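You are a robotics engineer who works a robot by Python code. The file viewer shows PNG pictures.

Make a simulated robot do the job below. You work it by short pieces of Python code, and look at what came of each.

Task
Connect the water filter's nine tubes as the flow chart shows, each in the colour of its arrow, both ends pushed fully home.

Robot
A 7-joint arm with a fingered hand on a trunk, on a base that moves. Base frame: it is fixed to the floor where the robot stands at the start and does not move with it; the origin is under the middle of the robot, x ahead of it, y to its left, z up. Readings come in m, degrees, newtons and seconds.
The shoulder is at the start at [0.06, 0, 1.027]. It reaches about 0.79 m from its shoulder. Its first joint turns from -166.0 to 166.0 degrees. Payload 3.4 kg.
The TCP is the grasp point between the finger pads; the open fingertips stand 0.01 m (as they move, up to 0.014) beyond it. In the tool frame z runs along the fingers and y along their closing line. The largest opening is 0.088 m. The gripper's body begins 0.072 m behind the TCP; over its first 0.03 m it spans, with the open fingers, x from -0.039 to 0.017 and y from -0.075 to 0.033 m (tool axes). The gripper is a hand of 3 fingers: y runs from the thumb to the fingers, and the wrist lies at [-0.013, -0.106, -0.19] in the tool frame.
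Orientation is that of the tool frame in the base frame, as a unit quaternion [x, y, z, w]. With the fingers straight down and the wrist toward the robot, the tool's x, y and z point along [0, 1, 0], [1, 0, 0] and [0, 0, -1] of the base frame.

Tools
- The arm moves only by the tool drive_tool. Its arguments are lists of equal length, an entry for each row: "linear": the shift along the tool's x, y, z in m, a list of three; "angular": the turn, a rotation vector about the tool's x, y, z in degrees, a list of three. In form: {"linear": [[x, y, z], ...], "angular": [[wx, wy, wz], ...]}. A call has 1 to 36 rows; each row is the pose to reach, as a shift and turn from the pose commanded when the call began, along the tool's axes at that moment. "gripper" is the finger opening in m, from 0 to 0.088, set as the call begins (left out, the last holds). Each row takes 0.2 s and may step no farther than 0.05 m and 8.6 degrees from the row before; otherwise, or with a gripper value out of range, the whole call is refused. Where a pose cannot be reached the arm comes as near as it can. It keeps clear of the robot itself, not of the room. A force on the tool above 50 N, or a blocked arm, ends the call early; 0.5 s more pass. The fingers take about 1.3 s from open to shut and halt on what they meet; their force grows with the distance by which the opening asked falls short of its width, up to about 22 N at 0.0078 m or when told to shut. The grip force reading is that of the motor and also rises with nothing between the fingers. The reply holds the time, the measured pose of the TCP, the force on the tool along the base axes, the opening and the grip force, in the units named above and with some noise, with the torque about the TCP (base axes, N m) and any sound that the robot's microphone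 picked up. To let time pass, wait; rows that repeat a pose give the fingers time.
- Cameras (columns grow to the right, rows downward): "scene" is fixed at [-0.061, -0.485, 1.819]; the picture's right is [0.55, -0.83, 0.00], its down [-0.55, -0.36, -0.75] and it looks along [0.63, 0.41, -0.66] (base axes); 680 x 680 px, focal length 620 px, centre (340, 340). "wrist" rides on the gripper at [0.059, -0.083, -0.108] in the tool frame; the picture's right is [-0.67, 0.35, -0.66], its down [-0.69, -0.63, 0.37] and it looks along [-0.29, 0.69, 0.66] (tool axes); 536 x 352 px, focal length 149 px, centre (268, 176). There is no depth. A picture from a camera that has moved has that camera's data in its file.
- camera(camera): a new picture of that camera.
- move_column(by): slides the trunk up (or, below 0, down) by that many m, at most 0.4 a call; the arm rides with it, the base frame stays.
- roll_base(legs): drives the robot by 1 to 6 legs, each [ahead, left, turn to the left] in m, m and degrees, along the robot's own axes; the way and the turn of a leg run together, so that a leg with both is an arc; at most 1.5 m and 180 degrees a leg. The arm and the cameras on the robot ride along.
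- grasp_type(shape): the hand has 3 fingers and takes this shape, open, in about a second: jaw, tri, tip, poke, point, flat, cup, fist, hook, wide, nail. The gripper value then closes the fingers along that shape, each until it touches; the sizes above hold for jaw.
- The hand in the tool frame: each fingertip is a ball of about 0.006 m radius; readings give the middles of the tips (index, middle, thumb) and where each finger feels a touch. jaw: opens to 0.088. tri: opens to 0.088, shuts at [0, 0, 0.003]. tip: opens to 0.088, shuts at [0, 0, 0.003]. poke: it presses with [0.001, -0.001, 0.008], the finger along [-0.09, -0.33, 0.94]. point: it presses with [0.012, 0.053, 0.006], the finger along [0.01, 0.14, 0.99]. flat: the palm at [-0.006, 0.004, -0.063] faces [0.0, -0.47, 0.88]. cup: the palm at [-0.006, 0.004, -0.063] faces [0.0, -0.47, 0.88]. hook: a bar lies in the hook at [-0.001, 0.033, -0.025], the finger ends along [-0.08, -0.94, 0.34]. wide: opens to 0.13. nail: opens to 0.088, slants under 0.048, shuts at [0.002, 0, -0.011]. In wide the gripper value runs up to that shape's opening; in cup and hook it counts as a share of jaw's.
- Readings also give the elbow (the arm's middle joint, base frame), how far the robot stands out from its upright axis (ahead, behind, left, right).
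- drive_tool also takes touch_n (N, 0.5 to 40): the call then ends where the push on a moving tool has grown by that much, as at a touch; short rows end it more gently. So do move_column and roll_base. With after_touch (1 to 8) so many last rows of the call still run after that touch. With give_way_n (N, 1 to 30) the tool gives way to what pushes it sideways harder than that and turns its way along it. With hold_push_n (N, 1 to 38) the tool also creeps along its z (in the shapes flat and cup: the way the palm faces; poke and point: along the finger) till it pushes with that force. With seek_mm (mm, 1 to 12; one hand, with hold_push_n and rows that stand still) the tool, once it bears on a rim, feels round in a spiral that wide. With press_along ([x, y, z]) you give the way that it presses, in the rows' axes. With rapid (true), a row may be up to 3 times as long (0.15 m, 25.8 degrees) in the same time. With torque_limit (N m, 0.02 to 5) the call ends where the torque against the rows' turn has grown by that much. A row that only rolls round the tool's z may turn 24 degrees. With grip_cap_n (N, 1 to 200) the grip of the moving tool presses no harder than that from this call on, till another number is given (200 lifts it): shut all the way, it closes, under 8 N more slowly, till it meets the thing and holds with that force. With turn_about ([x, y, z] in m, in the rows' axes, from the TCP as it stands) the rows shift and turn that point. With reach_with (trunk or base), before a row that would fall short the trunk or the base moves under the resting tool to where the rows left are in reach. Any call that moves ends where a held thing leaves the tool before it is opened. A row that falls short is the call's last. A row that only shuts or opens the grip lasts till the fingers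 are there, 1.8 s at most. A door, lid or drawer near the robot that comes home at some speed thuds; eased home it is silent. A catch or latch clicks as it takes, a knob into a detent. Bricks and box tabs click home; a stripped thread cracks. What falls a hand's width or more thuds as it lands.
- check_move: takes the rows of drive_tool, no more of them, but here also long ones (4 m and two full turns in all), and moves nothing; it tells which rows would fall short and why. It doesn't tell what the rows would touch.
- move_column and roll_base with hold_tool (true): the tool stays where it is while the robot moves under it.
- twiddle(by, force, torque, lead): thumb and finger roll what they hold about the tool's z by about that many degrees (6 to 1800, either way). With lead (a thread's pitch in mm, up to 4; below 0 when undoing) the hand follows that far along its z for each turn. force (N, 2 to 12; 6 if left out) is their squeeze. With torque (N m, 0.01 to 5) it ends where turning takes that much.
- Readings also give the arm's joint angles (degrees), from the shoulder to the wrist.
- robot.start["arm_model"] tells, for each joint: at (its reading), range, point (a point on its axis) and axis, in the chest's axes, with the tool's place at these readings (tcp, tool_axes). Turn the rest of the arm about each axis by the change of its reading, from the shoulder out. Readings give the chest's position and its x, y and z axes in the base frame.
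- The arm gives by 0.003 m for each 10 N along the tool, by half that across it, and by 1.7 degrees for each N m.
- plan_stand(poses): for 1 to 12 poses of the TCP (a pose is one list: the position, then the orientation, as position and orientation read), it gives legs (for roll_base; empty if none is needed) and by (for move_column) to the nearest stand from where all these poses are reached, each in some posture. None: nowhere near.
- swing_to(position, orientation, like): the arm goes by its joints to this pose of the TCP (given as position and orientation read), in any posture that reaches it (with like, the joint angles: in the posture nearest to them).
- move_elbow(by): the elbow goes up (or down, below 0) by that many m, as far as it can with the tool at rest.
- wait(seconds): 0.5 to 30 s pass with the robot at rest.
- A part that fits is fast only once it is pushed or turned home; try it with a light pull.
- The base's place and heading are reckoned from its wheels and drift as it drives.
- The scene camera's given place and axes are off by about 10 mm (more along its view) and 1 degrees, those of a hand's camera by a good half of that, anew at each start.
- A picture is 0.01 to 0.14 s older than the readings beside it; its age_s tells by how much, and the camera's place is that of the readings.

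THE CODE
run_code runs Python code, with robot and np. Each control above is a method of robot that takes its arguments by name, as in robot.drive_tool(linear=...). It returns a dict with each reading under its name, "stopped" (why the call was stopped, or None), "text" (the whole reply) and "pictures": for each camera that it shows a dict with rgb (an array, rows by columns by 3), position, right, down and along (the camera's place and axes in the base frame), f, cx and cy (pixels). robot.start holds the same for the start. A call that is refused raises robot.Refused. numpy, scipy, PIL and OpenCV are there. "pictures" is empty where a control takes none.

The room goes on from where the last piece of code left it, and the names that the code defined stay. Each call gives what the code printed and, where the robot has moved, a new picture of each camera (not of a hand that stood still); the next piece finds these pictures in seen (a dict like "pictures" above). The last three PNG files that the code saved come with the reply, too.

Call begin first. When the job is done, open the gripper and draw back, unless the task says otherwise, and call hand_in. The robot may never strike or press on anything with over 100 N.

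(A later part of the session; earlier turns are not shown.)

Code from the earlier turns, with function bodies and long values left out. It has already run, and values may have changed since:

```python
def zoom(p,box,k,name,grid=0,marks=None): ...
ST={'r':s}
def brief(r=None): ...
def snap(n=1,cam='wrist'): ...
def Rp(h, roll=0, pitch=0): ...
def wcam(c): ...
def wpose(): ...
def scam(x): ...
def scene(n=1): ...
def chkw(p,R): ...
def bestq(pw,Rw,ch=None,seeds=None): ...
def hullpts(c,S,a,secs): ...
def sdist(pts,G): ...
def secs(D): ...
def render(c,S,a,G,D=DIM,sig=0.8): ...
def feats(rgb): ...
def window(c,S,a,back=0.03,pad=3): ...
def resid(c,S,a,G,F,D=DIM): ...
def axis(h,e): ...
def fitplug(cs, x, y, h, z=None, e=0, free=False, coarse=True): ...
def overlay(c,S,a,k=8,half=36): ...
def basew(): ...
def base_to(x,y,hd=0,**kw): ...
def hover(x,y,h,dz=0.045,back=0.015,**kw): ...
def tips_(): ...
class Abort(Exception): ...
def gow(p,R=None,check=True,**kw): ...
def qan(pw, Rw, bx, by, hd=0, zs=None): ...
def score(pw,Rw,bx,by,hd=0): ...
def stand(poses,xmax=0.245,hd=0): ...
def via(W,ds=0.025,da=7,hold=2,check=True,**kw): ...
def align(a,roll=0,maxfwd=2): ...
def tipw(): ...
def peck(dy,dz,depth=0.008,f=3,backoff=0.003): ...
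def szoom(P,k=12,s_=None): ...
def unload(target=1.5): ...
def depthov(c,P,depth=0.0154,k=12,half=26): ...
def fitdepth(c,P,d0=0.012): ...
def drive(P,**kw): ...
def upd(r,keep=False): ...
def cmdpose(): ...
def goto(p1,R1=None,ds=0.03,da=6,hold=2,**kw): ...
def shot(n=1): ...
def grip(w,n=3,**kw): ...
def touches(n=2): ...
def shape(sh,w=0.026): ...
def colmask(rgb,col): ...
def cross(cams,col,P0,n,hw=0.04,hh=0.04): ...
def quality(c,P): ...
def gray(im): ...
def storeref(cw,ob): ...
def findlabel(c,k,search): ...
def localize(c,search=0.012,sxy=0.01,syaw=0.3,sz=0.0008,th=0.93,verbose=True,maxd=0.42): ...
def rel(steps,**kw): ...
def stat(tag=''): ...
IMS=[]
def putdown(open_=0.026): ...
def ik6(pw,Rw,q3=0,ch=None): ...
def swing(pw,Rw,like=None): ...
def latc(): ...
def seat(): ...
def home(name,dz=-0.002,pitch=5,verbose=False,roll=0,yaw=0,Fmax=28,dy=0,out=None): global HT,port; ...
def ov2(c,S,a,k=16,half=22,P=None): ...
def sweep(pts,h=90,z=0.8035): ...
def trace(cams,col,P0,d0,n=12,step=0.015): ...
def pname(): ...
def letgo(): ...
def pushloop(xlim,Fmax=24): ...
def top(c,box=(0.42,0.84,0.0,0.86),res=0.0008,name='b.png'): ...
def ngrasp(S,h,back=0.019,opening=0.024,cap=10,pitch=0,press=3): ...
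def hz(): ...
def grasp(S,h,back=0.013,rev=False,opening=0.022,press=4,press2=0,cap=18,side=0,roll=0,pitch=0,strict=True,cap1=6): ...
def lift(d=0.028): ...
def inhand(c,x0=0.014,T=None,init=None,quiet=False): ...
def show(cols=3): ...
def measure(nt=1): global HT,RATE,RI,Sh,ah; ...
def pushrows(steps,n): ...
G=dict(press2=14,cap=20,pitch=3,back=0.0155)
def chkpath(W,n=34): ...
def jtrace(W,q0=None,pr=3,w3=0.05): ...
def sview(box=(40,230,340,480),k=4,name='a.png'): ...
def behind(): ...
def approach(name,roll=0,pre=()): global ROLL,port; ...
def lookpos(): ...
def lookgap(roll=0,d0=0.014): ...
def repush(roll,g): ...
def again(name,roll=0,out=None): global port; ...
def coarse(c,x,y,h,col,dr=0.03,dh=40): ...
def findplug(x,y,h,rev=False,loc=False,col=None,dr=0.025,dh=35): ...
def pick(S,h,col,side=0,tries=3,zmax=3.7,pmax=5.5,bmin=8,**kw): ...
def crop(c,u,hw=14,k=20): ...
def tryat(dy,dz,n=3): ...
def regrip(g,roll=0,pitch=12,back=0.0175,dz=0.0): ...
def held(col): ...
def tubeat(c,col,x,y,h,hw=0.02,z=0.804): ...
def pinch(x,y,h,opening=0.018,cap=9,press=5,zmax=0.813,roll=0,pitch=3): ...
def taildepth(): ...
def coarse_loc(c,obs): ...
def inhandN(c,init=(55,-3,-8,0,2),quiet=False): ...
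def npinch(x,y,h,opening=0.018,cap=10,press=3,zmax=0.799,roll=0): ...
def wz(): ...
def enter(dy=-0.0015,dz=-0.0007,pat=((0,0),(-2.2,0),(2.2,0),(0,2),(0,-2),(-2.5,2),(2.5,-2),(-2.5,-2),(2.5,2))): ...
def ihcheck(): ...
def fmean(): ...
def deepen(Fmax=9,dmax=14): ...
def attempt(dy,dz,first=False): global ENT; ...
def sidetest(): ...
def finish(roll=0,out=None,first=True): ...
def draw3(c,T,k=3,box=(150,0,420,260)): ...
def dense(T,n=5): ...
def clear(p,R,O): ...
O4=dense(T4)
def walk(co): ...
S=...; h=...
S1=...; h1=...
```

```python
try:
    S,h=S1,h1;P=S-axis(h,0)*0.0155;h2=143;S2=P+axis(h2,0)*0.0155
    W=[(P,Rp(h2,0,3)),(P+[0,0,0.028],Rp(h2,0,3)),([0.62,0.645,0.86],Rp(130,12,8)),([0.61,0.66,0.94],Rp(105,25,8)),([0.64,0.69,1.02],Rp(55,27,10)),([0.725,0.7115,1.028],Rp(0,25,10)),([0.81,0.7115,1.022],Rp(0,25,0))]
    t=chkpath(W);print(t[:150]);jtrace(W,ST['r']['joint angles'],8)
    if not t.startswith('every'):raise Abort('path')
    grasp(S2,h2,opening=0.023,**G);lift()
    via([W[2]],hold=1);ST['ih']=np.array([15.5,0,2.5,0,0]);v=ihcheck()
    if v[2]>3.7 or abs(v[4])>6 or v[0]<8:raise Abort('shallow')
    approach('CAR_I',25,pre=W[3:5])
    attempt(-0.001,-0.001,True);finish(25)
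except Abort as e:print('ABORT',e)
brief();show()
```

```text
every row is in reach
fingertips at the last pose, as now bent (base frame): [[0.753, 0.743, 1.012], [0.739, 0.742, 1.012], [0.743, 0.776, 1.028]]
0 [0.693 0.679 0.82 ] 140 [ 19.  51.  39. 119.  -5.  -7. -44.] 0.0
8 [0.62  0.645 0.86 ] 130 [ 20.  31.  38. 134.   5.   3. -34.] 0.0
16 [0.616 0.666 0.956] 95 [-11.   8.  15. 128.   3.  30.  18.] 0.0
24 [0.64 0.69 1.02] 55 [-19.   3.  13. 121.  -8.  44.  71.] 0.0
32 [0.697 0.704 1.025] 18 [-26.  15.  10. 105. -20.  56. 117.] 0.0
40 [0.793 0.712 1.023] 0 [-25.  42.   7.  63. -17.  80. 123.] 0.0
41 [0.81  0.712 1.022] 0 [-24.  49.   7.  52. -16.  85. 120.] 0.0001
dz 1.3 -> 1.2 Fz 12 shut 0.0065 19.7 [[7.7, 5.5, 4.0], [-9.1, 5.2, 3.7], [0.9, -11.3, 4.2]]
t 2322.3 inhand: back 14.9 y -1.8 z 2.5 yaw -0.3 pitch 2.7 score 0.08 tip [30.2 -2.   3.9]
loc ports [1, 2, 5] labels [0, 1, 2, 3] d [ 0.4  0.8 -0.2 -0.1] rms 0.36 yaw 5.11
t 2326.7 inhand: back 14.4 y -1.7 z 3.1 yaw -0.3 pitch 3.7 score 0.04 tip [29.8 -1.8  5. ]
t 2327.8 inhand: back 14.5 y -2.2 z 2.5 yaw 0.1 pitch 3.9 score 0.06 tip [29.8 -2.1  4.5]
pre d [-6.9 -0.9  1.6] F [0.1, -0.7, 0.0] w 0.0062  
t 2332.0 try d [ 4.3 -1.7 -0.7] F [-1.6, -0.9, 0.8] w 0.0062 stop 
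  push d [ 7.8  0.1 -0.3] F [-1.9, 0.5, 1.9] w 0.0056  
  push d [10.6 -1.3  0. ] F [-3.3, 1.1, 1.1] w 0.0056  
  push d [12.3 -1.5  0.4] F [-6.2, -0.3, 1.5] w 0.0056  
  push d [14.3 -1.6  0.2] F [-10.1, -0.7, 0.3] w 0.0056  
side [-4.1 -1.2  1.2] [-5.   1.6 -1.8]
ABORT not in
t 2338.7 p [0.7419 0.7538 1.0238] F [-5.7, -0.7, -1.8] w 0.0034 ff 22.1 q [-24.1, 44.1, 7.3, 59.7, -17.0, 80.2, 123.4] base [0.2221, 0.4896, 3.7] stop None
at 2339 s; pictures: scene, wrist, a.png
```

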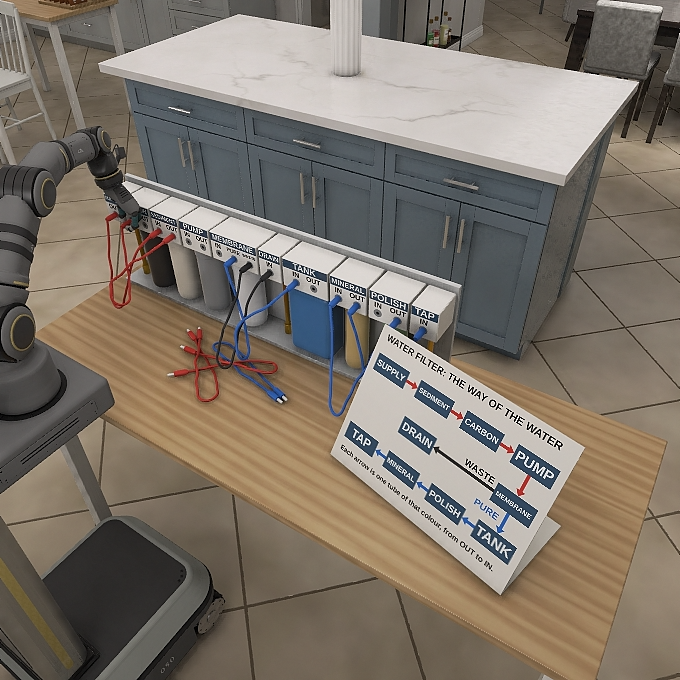

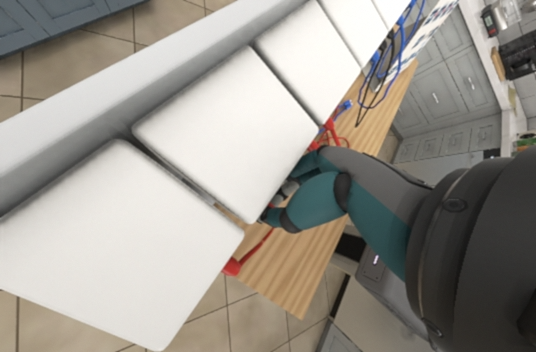

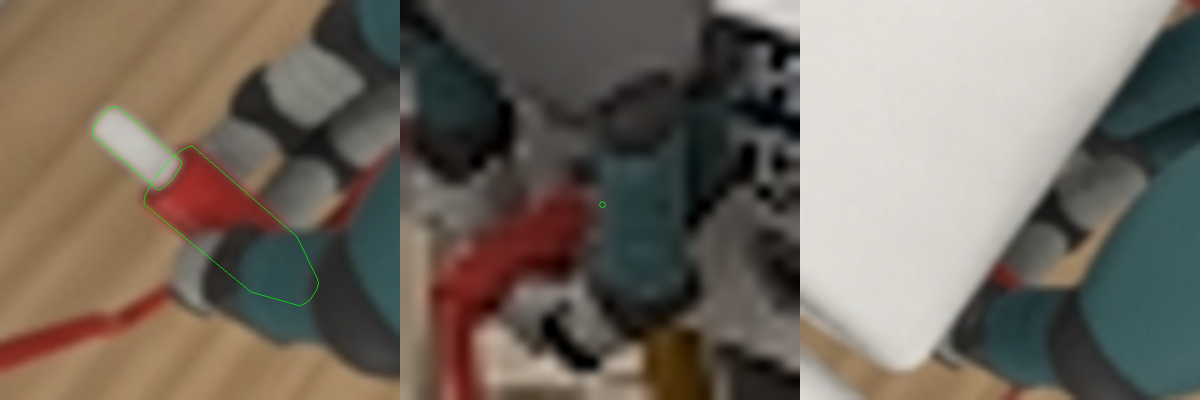

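```python
try:finish(25,first=False)
except Abort as e:print('ABORT',e)
brief();show();sview((40,170,340,470),3,'b.png')
```

```text
regrip 0.0061 [-2.7, -2.6, -0.1] [[9.2, 5.3, 4.3], [-3.4, 5.4, 2.2], [1.3, -7.5, 2.5]]
-23:[-9, -4, 0] -22:[-14, -4, 1] -18:[-10, -4, 0]snap -16:[-12, -1, 0] -14:[-13, 1, 0] -12:[-16, -2, 0] -11:[-20, -1, 0]
gap mm 0.5  (dy 0.3 dz -0.0)
CAR_I ('snap', 0.5)
t 2356.4 p [0.6571 0.7477 1.0905] F [0.7, 0.0, -1.0] w 0.0251 ff 0.0 q [-32.3, 14.7, 5.6, 93.3, -21.5, 68.8, 135.0] base [0.2221, 0.4896, 3.7] stop None
at 2356 s; pictures: scene, wrist, a.png, b.png
```

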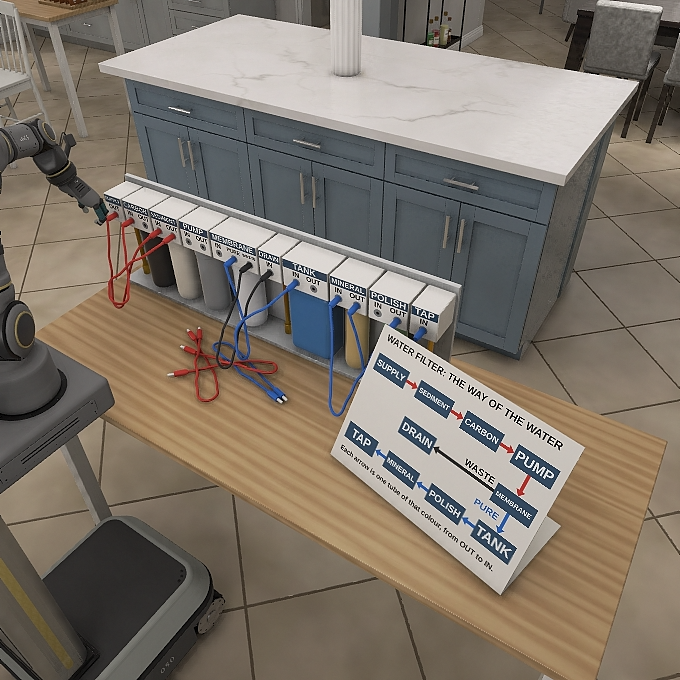

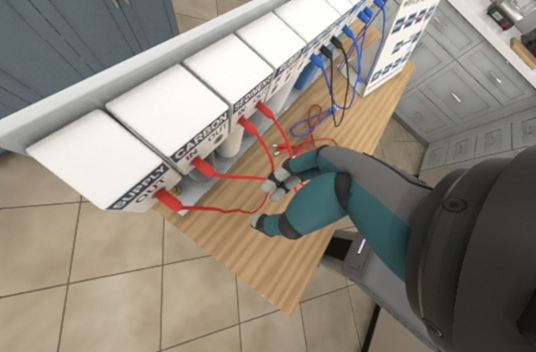

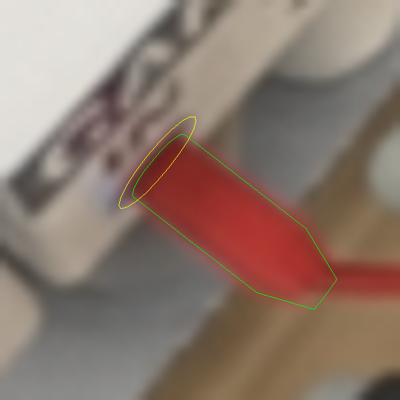

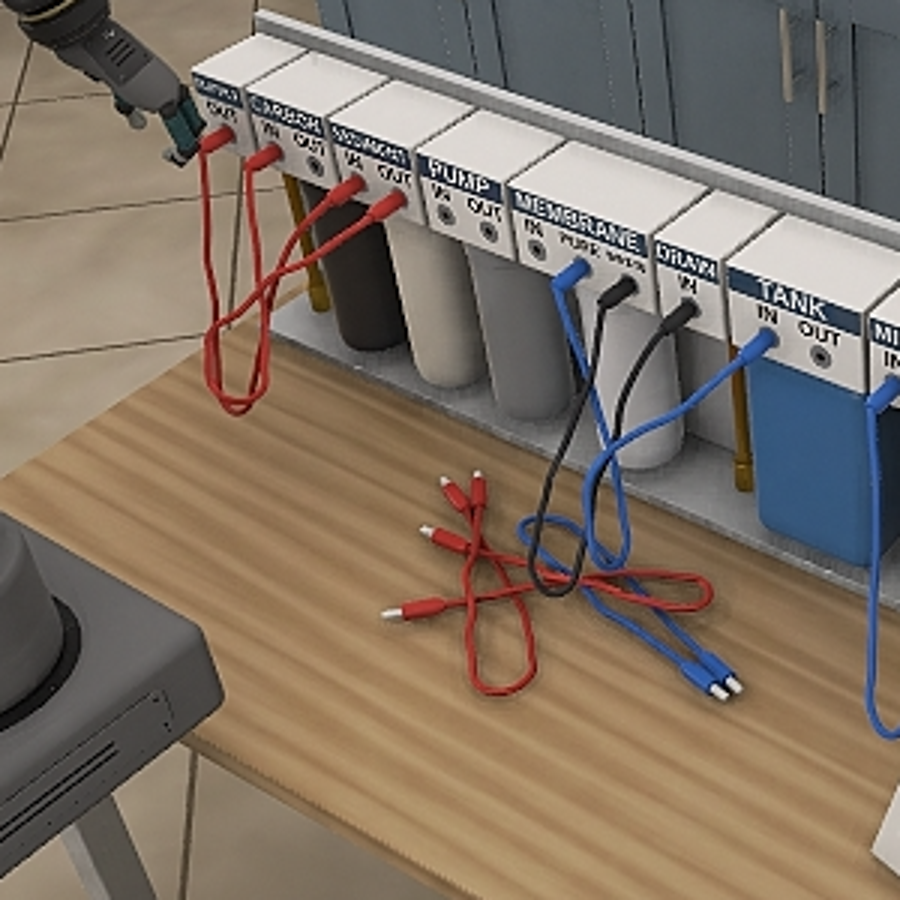

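```python
try:
    via([([0.62,0.60,1.10],Rp(20,20,10))])
    base_to(0.13,0.30)
    P=np.array([0.60,0.45,1.02]);swing(P,Rp(30,12,10),like=ik6(P,Rp(30,12,10),0));c1=shot(2);localize(c1,search=0.018,sxy=0.02,syaw=0.6);c1=wcam(c1)
    via([([0.585,0.33,0.88],Rp(40,5,0))]);c2=wcam(shot(2))
    via([([0.60,0.30,0.88],Rp(90,10,0))]);c3=wcam(shot(2));s=scene(2)
    top(c2,(0.55,0.80,0.24,0.54),0.0003,'b.png');top(c3,(0.55,0.80,0.24,0.54),0.0003,'a.png')
    for x,y in ((0.60,0.335),(0.615,0.347),(0.63,0.36),(0.675,0.392)):print(cross([c2,c3,s],'r',[x,y,0.808],axis(38,0),0.01,0.012))
except Abort as e:print('ABORT',e)
brief()
```

```text
base [ 0.129  0.298 -1.61 ] None
loc ports [6, 7] labels [9, 10, 11] d [ 1.8  1.8  0.4 -0. ] rms 0.31 yaw 5.07
(array([0.6022, 0.3322, 0.8045]), 0.5091618836256311)
(array([0.6141, 0.3482, 0.8105]), 0.5156138464106244)
(array([0.6291, 0.3612, 0.8155]), 0.177914788844363)
(array([0.6688, 0.3999, 0.8145]), 0.19187875963713855)
t 2367.7 p [0.5755 0.3327 0.8809] F [-0.5, -0.3, -0.1] w 0.0251 ff 0.1 q [17.3, 28.8, 18.3, 121.0, -58.2, 7.8, 51.6] base [0.1047, 0.2854, 3.5] stop None
at 2368 s; pictures: scene, wrist, b.png, a.png
```

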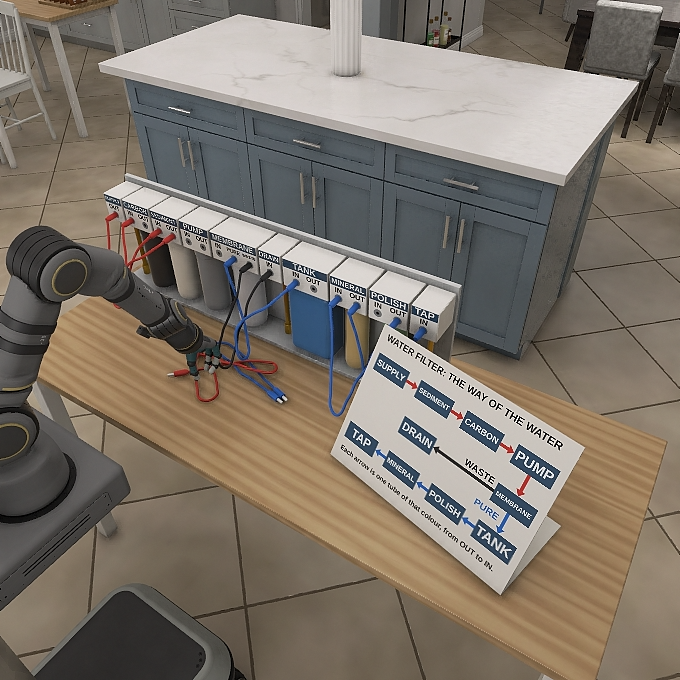

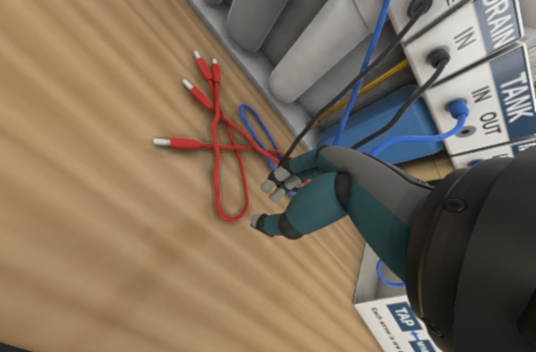

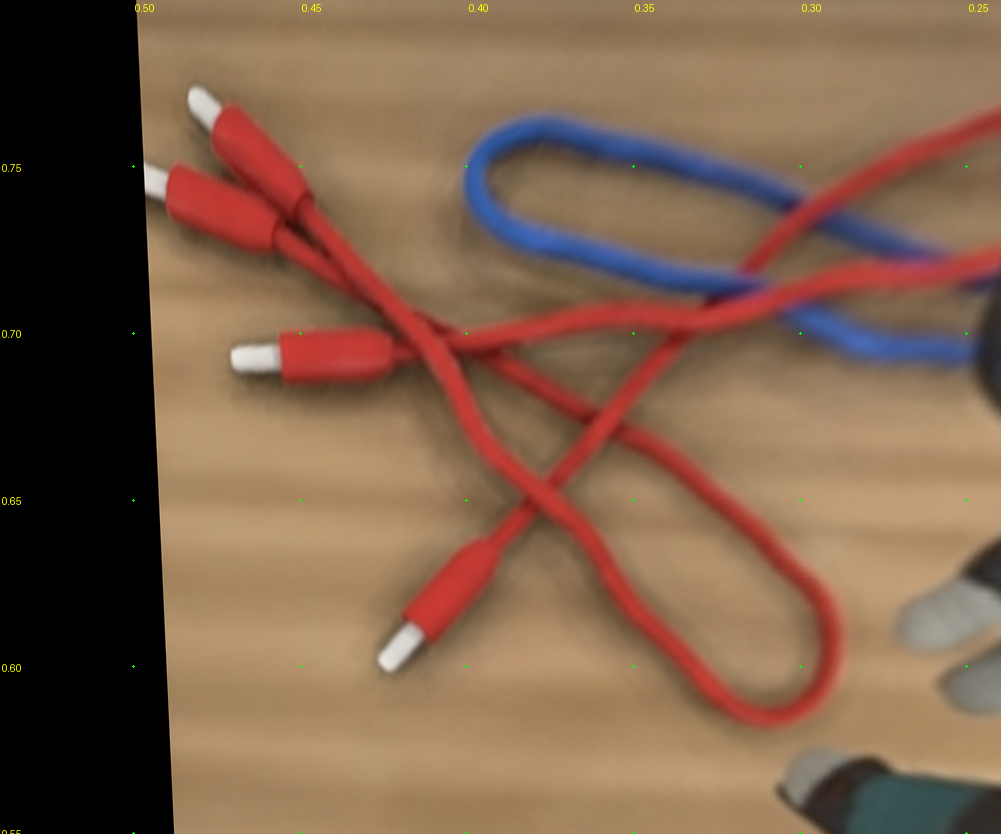

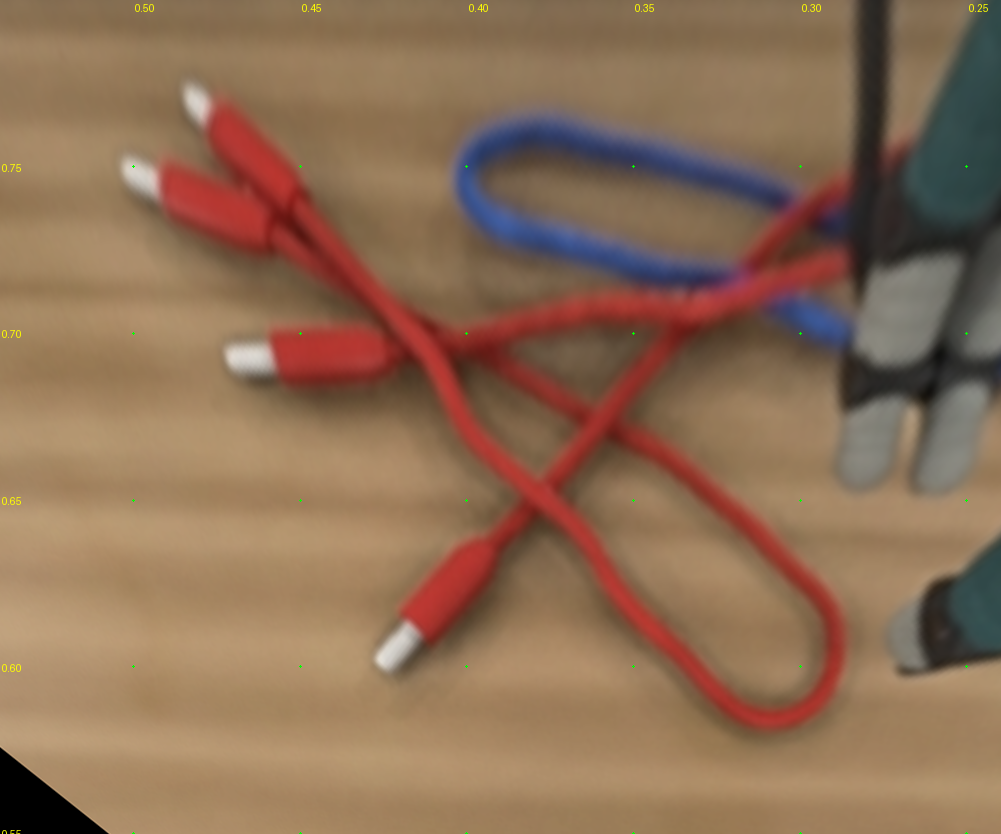

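```python
try:
    via([([0.60,0.36,0.87],Rp(38,0,3))])
    pinch(0.6205,0.353,38,opening=0.018,press=3);lift(0.03)
    if not held('r'):raise Abort('not held')
    via([([0.575,0.315,0.845],Rp(40,0,3),0.008),([0.535,0.27,0.845],Rp(45,0,3),0.008)],touch_n=4)
except Abort as e:print('ABORT',e)
brief();show();sview((100,280,340,500),4,'b.png')
```

```text
z 0.8095 [0.0025 0.0033 0.003 ]
pressed 0.8098 [0.0025 0.0033 0.003 ] [None, [-0.0128, 0.0131, 0.0088], [0.0022, -0.0189, 0.0092]]
shut 0.0 9.1 [0.0039 0.0041 0.0034] [None, [-0.0115, 0.0028, 0.0105], [0.0035, -0.0152, 0.011]]
held [0.99 0.99 0.99]
t 2387.2 p [0.5131 0.2954 0.8461] F [0.4, 0.5, -0.6] w 0.0 ff 8.9 q [-71.0, 56.0, -59.8, 138.1, -50.9, -13.7, 128.9] base [0.1047, 0.2854, 3.5] stop None
at 2388 s; pictures: scene, wrist, a.png, b.png
```

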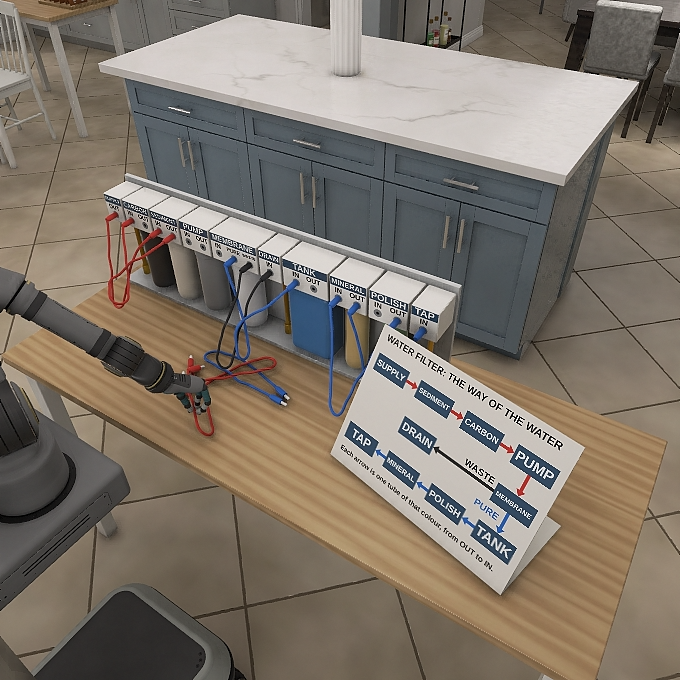

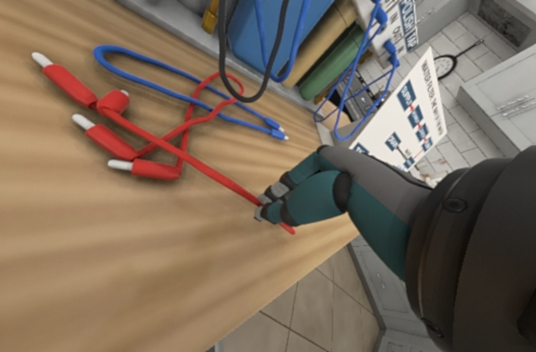

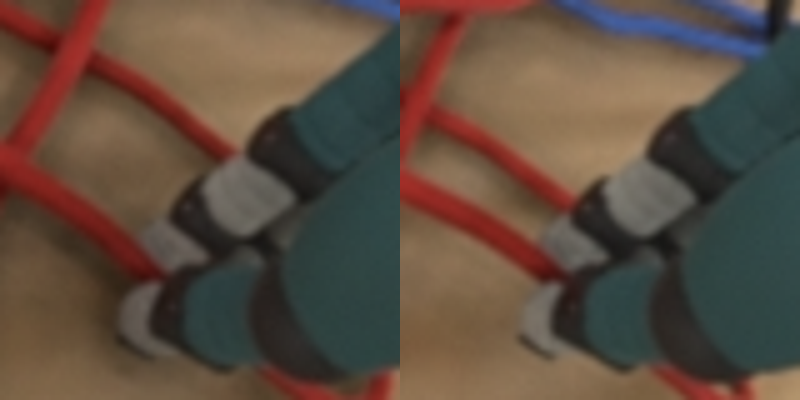

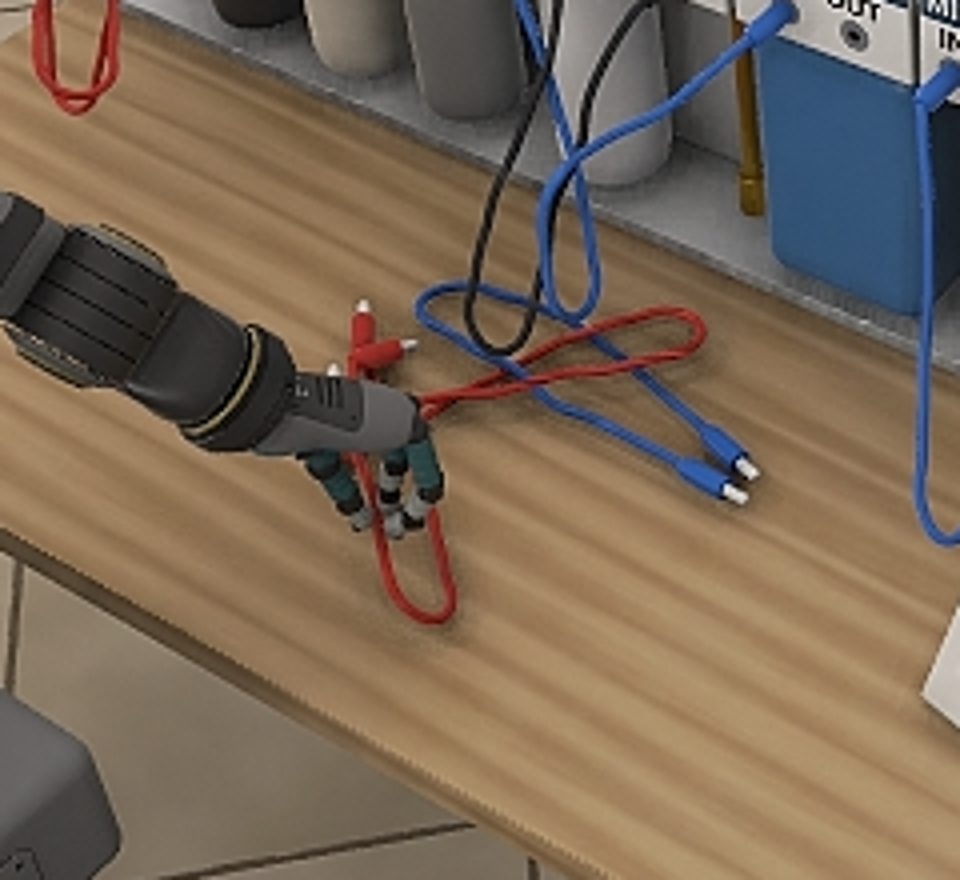

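```python
try:
    via([([0.535,0.255,0.90],Rp(50,8,3),0.008)],touch_n=4);IMS.append(np.array(zoom(scene(),(130,290,300,460),3,None)))
    via([([0.535,0.24,0.96],Rp(55,15,3),0.008)],touch_n=4);IMS.append(np.array(zoom(scene(),(130,290,300,460),3,None)))
except Abort as e:print('ABORT',e)
brief();show()
```

```text
t 2395.1 p [0.5152 0.2664 0.96  ] F [0.0, -0.6, -0.1] w 0.0 ff 8.7 q [2.1, 5.0, -5.6, 132.0, -17.4, 22.6, 41.4] base [0.1047, 0.2854, 3.5] stop None
at 2395 s; pictures: scene, wrist, a.png
```

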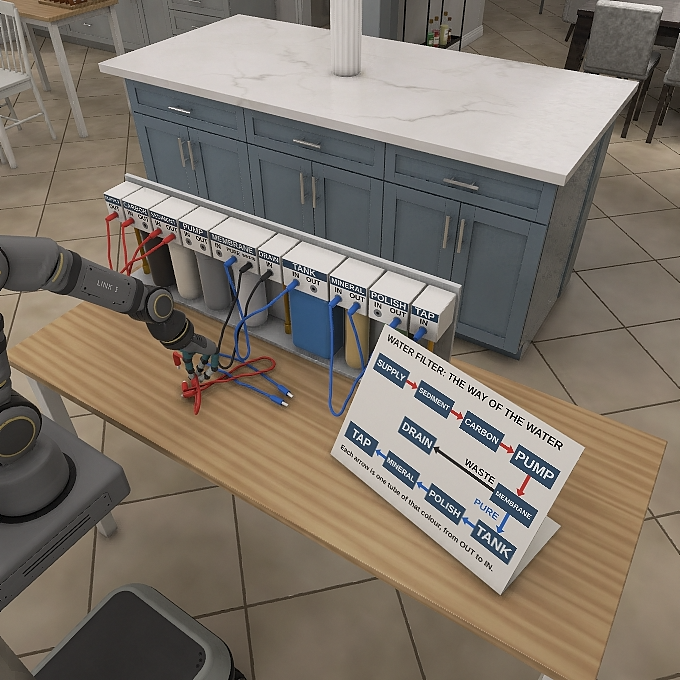

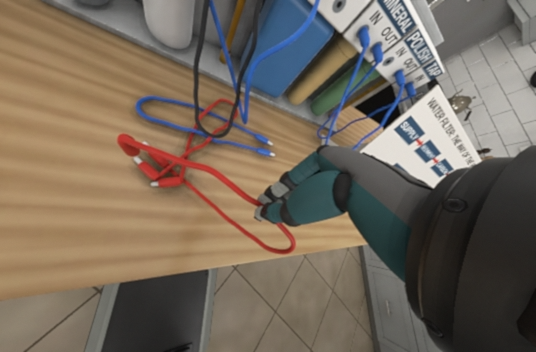

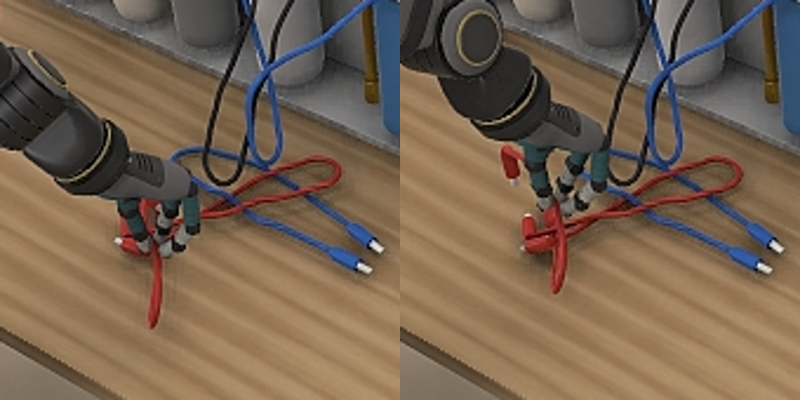

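```python
try:
    via([([0.535,0.22,1.01],Rp(58,18,3),0.008)],touch_n=4);IMS.append(np.array(zoom(scene(),(130,290,300,460),3,None)));IMS.append(np.array(zoom(snap(),(110,90,330,310),2,None)))
    via([([0.535,0.17,1.05],Rp(62,18,3),0.008)],touch_n=4);IMS.append(np.array(zoom(scene(),(130,290,300,460),3,None)))
except Abort as e:print('ABORT',e)
brief();show()
```

```text
t 2404.7 p [0.5218 0.196  1.0492] F [0.4, -0.1, -0.7] w 0.0 ff 8.9 q [10.8, 0.2, -11.1, 117.6, 1.9, 42.9, 4.1] base [0.1047, 0.2854, 3.5] stop None
at 2405 s; pictures: scene, wrist, a.png
```

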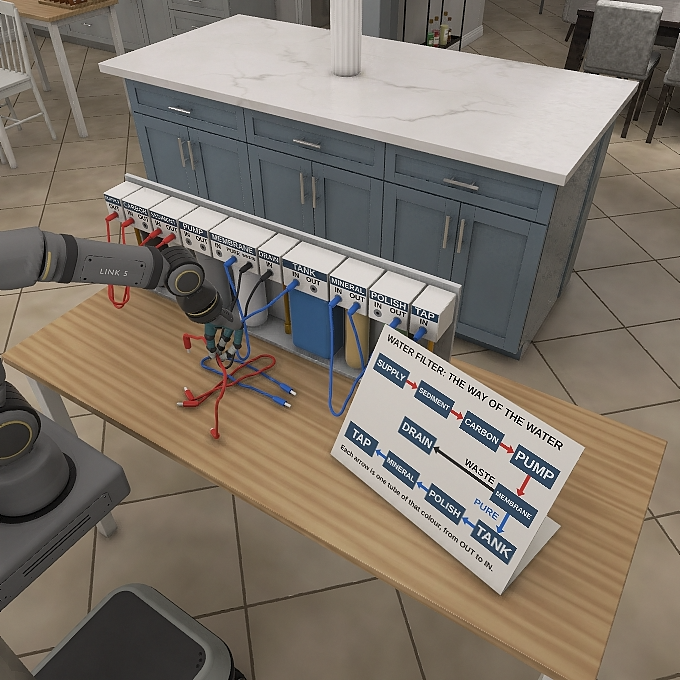

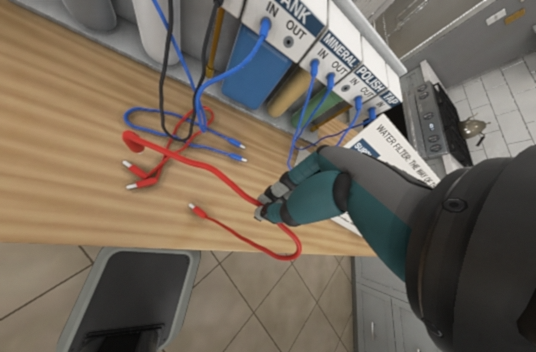

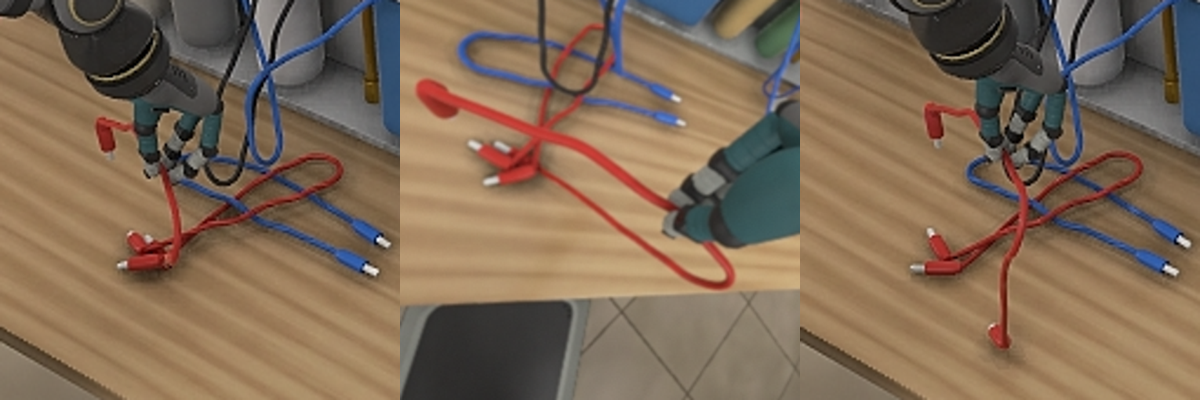

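```python
try:
    via([([0.525,0.19,1.11],Rp(72,18,3),0.015)],hold=1)
    base_to(0.12,0.62);print(wpose()[0])
    via([([0.52,0.74,1.10],Rp(75,18,3),0.02)],hold=5);c=wcam(snap());s=scene()
    IMS.append(np.array(zoom(s,(0,220,200,420),2,None)))
except Abort as e:print('ABORT',e)
brief();show()
```

```text
base [0.118 0.619 0.327] None
[0.5193 0.5221 1.1112]
t 2412.8 p [0.4572 0.7642 1.101 ] F [0.3, 0.3, -0.5] w 0.0 ff 9.2 q [-4.3, -5.4, 14.5, 113.7, -8.2, 54.5, 38.6] base [0.0664, 0.6067, 5.4] stop None
at 2413 s; pictures: scene, wrist, a.png
```

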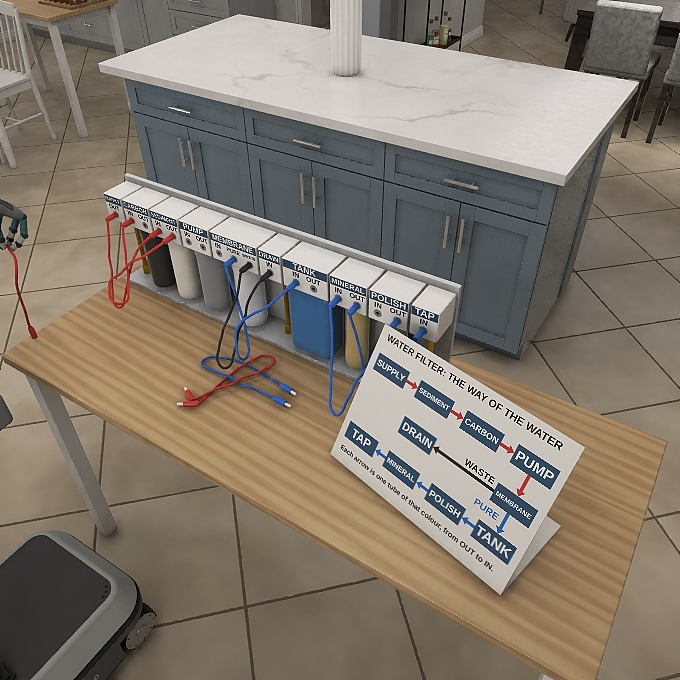

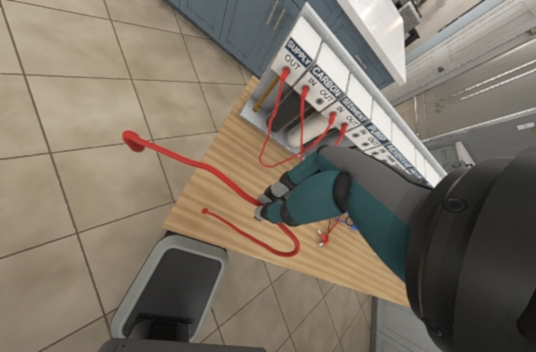

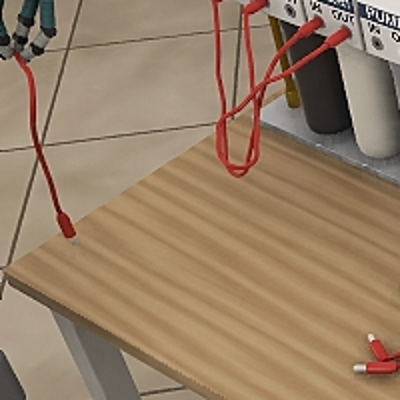

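```python
import inspect
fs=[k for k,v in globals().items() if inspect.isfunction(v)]
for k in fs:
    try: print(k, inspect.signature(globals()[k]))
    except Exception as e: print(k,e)
print(G)
print(wpose())
```

```text
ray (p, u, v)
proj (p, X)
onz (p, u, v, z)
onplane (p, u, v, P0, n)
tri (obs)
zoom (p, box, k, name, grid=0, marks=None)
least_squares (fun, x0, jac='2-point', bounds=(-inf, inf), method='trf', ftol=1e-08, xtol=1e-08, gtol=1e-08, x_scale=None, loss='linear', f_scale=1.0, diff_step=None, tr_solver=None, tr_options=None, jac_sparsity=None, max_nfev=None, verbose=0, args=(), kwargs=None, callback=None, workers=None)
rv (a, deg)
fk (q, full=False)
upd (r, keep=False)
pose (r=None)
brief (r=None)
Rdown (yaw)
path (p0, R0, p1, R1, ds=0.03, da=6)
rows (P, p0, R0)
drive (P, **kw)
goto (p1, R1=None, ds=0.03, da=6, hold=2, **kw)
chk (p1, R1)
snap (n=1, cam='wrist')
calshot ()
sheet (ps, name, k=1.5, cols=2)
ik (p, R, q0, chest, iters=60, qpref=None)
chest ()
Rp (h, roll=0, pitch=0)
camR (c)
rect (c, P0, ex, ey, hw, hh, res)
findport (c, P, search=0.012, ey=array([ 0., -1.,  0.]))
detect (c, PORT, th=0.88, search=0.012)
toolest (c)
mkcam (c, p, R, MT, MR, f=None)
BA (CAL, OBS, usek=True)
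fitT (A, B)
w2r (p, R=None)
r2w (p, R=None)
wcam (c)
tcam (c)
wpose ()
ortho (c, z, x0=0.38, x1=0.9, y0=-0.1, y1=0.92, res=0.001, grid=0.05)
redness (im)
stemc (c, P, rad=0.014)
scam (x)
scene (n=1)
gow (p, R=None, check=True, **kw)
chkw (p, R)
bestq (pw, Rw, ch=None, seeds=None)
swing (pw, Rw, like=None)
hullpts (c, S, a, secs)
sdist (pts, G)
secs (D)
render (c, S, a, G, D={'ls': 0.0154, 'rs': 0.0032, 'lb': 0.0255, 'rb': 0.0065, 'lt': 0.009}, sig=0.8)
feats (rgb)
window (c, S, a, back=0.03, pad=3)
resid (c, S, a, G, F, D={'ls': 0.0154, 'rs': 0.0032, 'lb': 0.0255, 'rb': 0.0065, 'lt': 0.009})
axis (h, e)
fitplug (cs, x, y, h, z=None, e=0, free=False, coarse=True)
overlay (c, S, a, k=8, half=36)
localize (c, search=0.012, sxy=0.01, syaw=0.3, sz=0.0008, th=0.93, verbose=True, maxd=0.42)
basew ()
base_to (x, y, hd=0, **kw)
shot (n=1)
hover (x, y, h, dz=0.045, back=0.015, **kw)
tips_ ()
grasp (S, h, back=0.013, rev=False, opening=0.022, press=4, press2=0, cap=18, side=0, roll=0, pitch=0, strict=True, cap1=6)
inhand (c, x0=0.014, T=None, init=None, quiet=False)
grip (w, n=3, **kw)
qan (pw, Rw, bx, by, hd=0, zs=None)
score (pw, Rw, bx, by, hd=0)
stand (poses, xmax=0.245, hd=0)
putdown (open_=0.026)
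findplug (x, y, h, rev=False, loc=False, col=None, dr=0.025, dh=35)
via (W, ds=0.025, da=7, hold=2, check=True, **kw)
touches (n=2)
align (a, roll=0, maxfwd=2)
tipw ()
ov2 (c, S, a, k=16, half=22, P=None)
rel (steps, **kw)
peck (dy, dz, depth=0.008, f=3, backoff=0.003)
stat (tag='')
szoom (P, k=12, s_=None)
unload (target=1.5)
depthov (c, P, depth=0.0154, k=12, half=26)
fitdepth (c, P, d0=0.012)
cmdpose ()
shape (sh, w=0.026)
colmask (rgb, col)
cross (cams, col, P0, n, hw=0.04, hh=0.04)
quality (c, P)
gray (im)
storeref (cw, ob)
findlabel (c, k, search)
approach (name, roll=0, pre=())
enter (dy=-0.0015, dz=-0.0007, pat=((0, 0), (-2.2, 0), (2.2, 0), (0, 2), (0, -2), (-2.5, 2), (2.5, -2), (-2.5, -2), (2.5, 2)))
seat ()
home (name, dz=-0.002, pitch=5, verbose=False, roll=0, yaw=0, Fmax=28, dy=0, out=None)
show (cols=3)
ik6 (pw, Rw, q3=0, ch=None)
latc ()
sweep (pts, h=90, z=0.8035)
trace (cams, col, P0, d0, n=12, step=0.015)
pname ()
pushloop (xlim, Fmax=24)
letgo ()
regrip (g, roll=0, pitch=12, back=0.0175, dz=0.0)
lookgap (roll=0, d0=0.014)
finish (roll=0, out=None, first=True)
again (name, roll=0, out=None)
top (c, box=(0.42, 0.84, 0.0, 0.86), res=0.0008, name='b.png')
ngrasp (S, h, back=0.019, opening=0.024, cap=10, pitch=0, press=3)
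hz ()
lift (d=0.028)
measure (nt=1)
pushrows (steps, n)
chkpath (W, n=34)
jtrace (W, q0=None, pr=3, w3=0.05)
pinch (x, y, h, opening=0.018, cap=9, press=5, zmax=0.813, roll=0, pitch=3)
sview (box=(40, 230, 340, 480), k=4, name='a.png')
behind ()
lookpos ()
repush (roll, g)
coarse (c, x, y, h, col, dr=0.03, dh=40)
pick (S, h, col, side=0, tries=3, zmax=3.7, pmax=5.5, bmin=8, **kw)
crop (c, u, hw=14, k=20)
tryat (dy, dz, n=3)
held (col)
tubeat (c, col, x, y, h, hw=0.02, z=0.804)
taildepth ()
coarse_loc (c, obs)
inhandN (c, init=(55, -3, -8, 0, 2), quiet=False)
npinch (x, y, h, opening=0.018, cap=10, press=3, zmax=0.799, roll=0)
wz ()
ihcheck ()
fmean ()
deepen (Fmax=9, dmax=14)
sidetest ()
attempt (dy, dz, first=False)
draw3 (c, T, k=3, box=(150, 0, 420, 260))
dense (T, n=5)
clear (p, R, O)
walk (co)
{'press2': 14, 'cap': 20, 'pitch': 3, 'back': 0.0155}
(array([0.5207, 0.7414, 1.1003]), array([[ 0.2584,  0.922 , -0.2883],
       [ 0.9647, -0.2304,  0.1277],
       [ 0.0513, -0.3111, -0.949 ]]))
at 2413 s; pictures: none, as the robot has not moved
```

```python
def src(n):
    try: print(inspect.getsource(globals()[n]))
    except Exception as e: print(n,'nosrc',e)
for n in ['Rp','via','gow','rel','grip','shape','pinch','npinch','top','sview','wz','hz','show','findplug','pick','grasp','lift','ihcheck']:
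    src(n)
sview((20,150,420,520),3,'a.png')
```

```text
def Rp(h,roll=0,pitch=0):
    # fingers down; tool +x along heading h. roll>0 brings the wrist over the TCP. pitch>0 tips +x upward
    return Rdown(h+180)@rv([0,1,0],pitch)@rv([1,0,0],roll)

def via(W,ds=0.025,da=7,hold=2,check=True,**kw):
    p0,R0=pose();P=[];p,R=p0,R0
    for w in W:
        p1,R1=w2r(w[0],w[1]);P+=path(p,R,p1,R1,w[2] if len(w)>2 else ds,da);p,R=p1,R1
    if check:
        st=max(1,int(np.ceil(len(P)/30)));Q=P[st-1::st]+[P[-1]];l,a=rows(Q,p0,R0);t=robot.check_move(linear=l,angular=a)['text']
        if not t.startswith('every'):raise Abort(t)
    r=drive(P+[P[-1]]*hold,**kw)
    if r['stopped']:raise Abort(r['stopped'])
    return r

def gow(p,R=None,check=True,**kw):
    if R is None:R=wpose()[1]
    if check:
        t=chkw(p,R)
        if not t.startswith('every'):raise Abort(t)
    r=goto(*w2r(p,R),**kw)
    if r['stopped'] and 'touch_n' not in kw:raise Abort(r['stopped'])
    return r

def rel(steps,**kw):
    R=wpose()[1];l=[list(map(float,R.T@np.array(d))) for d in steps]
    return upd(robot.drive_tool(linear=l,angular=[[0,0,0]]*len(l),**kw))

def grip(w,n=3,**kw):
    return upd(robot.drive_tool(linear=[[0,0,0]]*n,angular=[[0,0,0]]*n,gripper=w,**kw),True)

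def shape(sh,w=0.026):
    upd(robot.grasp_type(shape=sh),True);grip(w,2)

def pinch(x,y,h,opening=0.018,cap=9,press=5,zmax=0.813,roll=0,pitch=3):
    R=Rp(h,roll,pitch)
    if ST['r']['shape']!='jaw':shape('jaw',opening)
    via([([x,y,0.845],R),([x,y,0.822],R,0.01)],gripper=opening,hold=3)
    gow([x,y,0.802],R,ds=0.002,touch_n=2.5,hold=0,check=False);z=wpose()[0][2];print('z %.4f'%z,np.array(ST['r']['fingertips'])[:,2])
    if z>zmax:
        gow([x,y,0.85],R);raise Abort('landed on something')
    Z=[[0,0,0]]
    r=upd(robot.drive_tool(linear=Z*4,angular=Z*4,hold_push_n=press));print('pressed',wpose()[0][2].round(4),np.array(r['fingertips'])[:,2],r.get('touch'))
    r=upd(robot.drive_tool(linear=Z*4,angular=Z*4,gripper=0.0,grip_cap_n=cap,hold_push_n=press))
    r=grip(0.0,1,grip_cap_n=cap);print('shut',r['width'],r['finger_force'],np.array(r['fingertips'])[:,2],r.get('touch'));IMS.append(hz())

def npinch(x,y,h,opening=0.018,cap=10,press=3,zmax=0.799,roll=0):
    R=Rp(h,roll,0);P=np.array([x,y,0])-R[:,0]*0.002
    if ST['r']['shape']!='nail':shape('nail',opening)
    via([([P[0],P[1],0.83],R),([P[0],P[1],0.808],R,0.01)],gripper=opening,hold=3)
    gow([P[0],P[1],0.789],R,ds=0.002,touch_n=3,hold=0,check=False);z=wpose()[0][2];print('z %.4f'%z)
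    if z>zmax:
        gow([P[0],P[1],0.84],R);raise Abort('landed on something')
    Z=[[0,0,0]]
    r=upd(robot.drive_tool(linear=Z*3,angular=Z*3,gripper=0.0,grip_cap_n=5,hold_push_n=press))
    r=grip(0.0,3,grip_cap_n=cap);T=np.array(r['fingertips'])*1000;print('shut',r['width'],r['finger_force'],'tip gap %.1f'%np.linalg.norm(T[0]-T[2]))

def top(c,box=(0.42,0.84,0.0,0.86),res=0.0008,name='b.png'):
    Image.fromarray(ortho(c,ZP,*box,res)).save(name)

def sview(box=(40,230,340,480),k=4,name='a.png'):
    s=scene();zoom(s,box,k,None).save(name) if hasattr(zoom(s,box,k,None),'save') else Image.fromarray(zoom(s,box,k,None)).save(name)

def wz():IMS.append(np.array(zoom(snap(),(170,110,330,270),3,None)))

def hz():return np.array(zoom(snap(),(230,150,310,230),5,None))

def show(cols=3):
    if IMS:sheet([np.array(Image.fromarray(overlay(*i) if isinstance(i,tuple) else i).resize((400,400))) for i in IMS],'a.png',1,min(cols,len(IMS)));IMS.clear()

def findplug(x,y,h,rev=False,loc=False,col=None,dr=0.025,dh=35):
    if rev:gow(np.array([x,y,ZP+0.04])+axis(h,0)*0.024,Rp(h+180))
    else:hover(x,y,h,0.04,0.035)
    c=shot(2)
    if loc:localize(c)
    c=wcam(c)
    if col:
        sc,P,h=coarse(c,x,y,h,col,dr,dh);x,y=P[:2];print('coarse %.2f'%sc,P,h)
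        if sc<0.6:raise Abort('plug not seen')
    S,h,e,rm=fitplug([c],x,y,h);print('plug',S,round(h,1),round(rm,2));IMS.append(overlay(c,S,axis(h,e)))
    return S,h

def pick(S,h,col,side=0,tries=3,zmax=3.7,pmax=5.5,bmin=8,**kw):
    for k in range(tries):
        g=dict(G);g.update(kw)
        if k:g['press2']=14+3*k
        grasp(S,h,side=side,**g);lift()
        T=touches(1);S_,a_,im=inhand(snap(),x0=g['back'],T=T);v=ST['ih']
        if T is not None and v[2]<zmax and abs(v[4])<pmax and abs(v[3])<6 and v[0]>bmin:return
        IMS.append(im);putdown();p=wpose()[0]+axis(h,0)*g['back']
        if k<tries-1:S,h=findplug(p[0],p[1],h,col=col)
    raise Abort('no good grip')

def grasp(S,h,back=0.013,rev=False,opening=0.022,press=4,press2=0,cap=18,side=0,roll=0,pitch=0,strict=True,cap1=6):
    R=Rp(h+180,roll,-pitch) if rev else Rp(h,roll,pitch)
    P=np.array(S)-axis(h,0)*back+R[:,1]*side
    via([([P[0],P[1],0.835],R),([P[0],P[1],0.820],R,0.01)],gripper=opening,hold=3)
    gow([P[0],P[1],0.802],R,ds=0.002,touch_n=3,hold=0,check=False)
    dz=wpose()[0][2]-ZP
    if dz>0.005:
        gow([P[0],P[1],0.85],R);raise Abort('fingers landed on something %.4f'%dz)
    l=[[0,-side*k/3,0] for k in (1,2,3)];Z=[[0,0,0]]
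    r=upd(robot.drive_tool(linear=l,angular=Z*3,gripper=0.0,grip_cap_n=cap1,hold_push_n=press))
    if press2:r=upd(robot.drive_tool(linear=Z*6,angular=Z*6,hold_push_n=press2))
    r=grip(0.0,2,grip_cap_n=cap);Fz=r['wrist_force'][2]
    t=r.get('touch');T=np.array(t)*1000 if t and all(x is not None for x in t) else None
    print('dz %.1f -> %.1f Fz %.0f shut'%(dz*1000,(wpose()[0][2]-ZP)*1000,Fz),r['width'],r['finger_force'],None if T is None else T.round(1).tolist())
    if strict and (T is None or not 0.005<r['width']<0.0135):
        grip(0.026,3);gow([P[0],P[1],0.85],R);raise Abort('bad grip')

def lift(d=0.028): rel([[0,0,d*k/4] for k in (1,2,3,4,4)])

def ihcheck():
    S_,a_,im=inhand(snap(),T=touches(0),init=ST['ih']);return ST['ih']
at 2413 s; pictures: a.png
```

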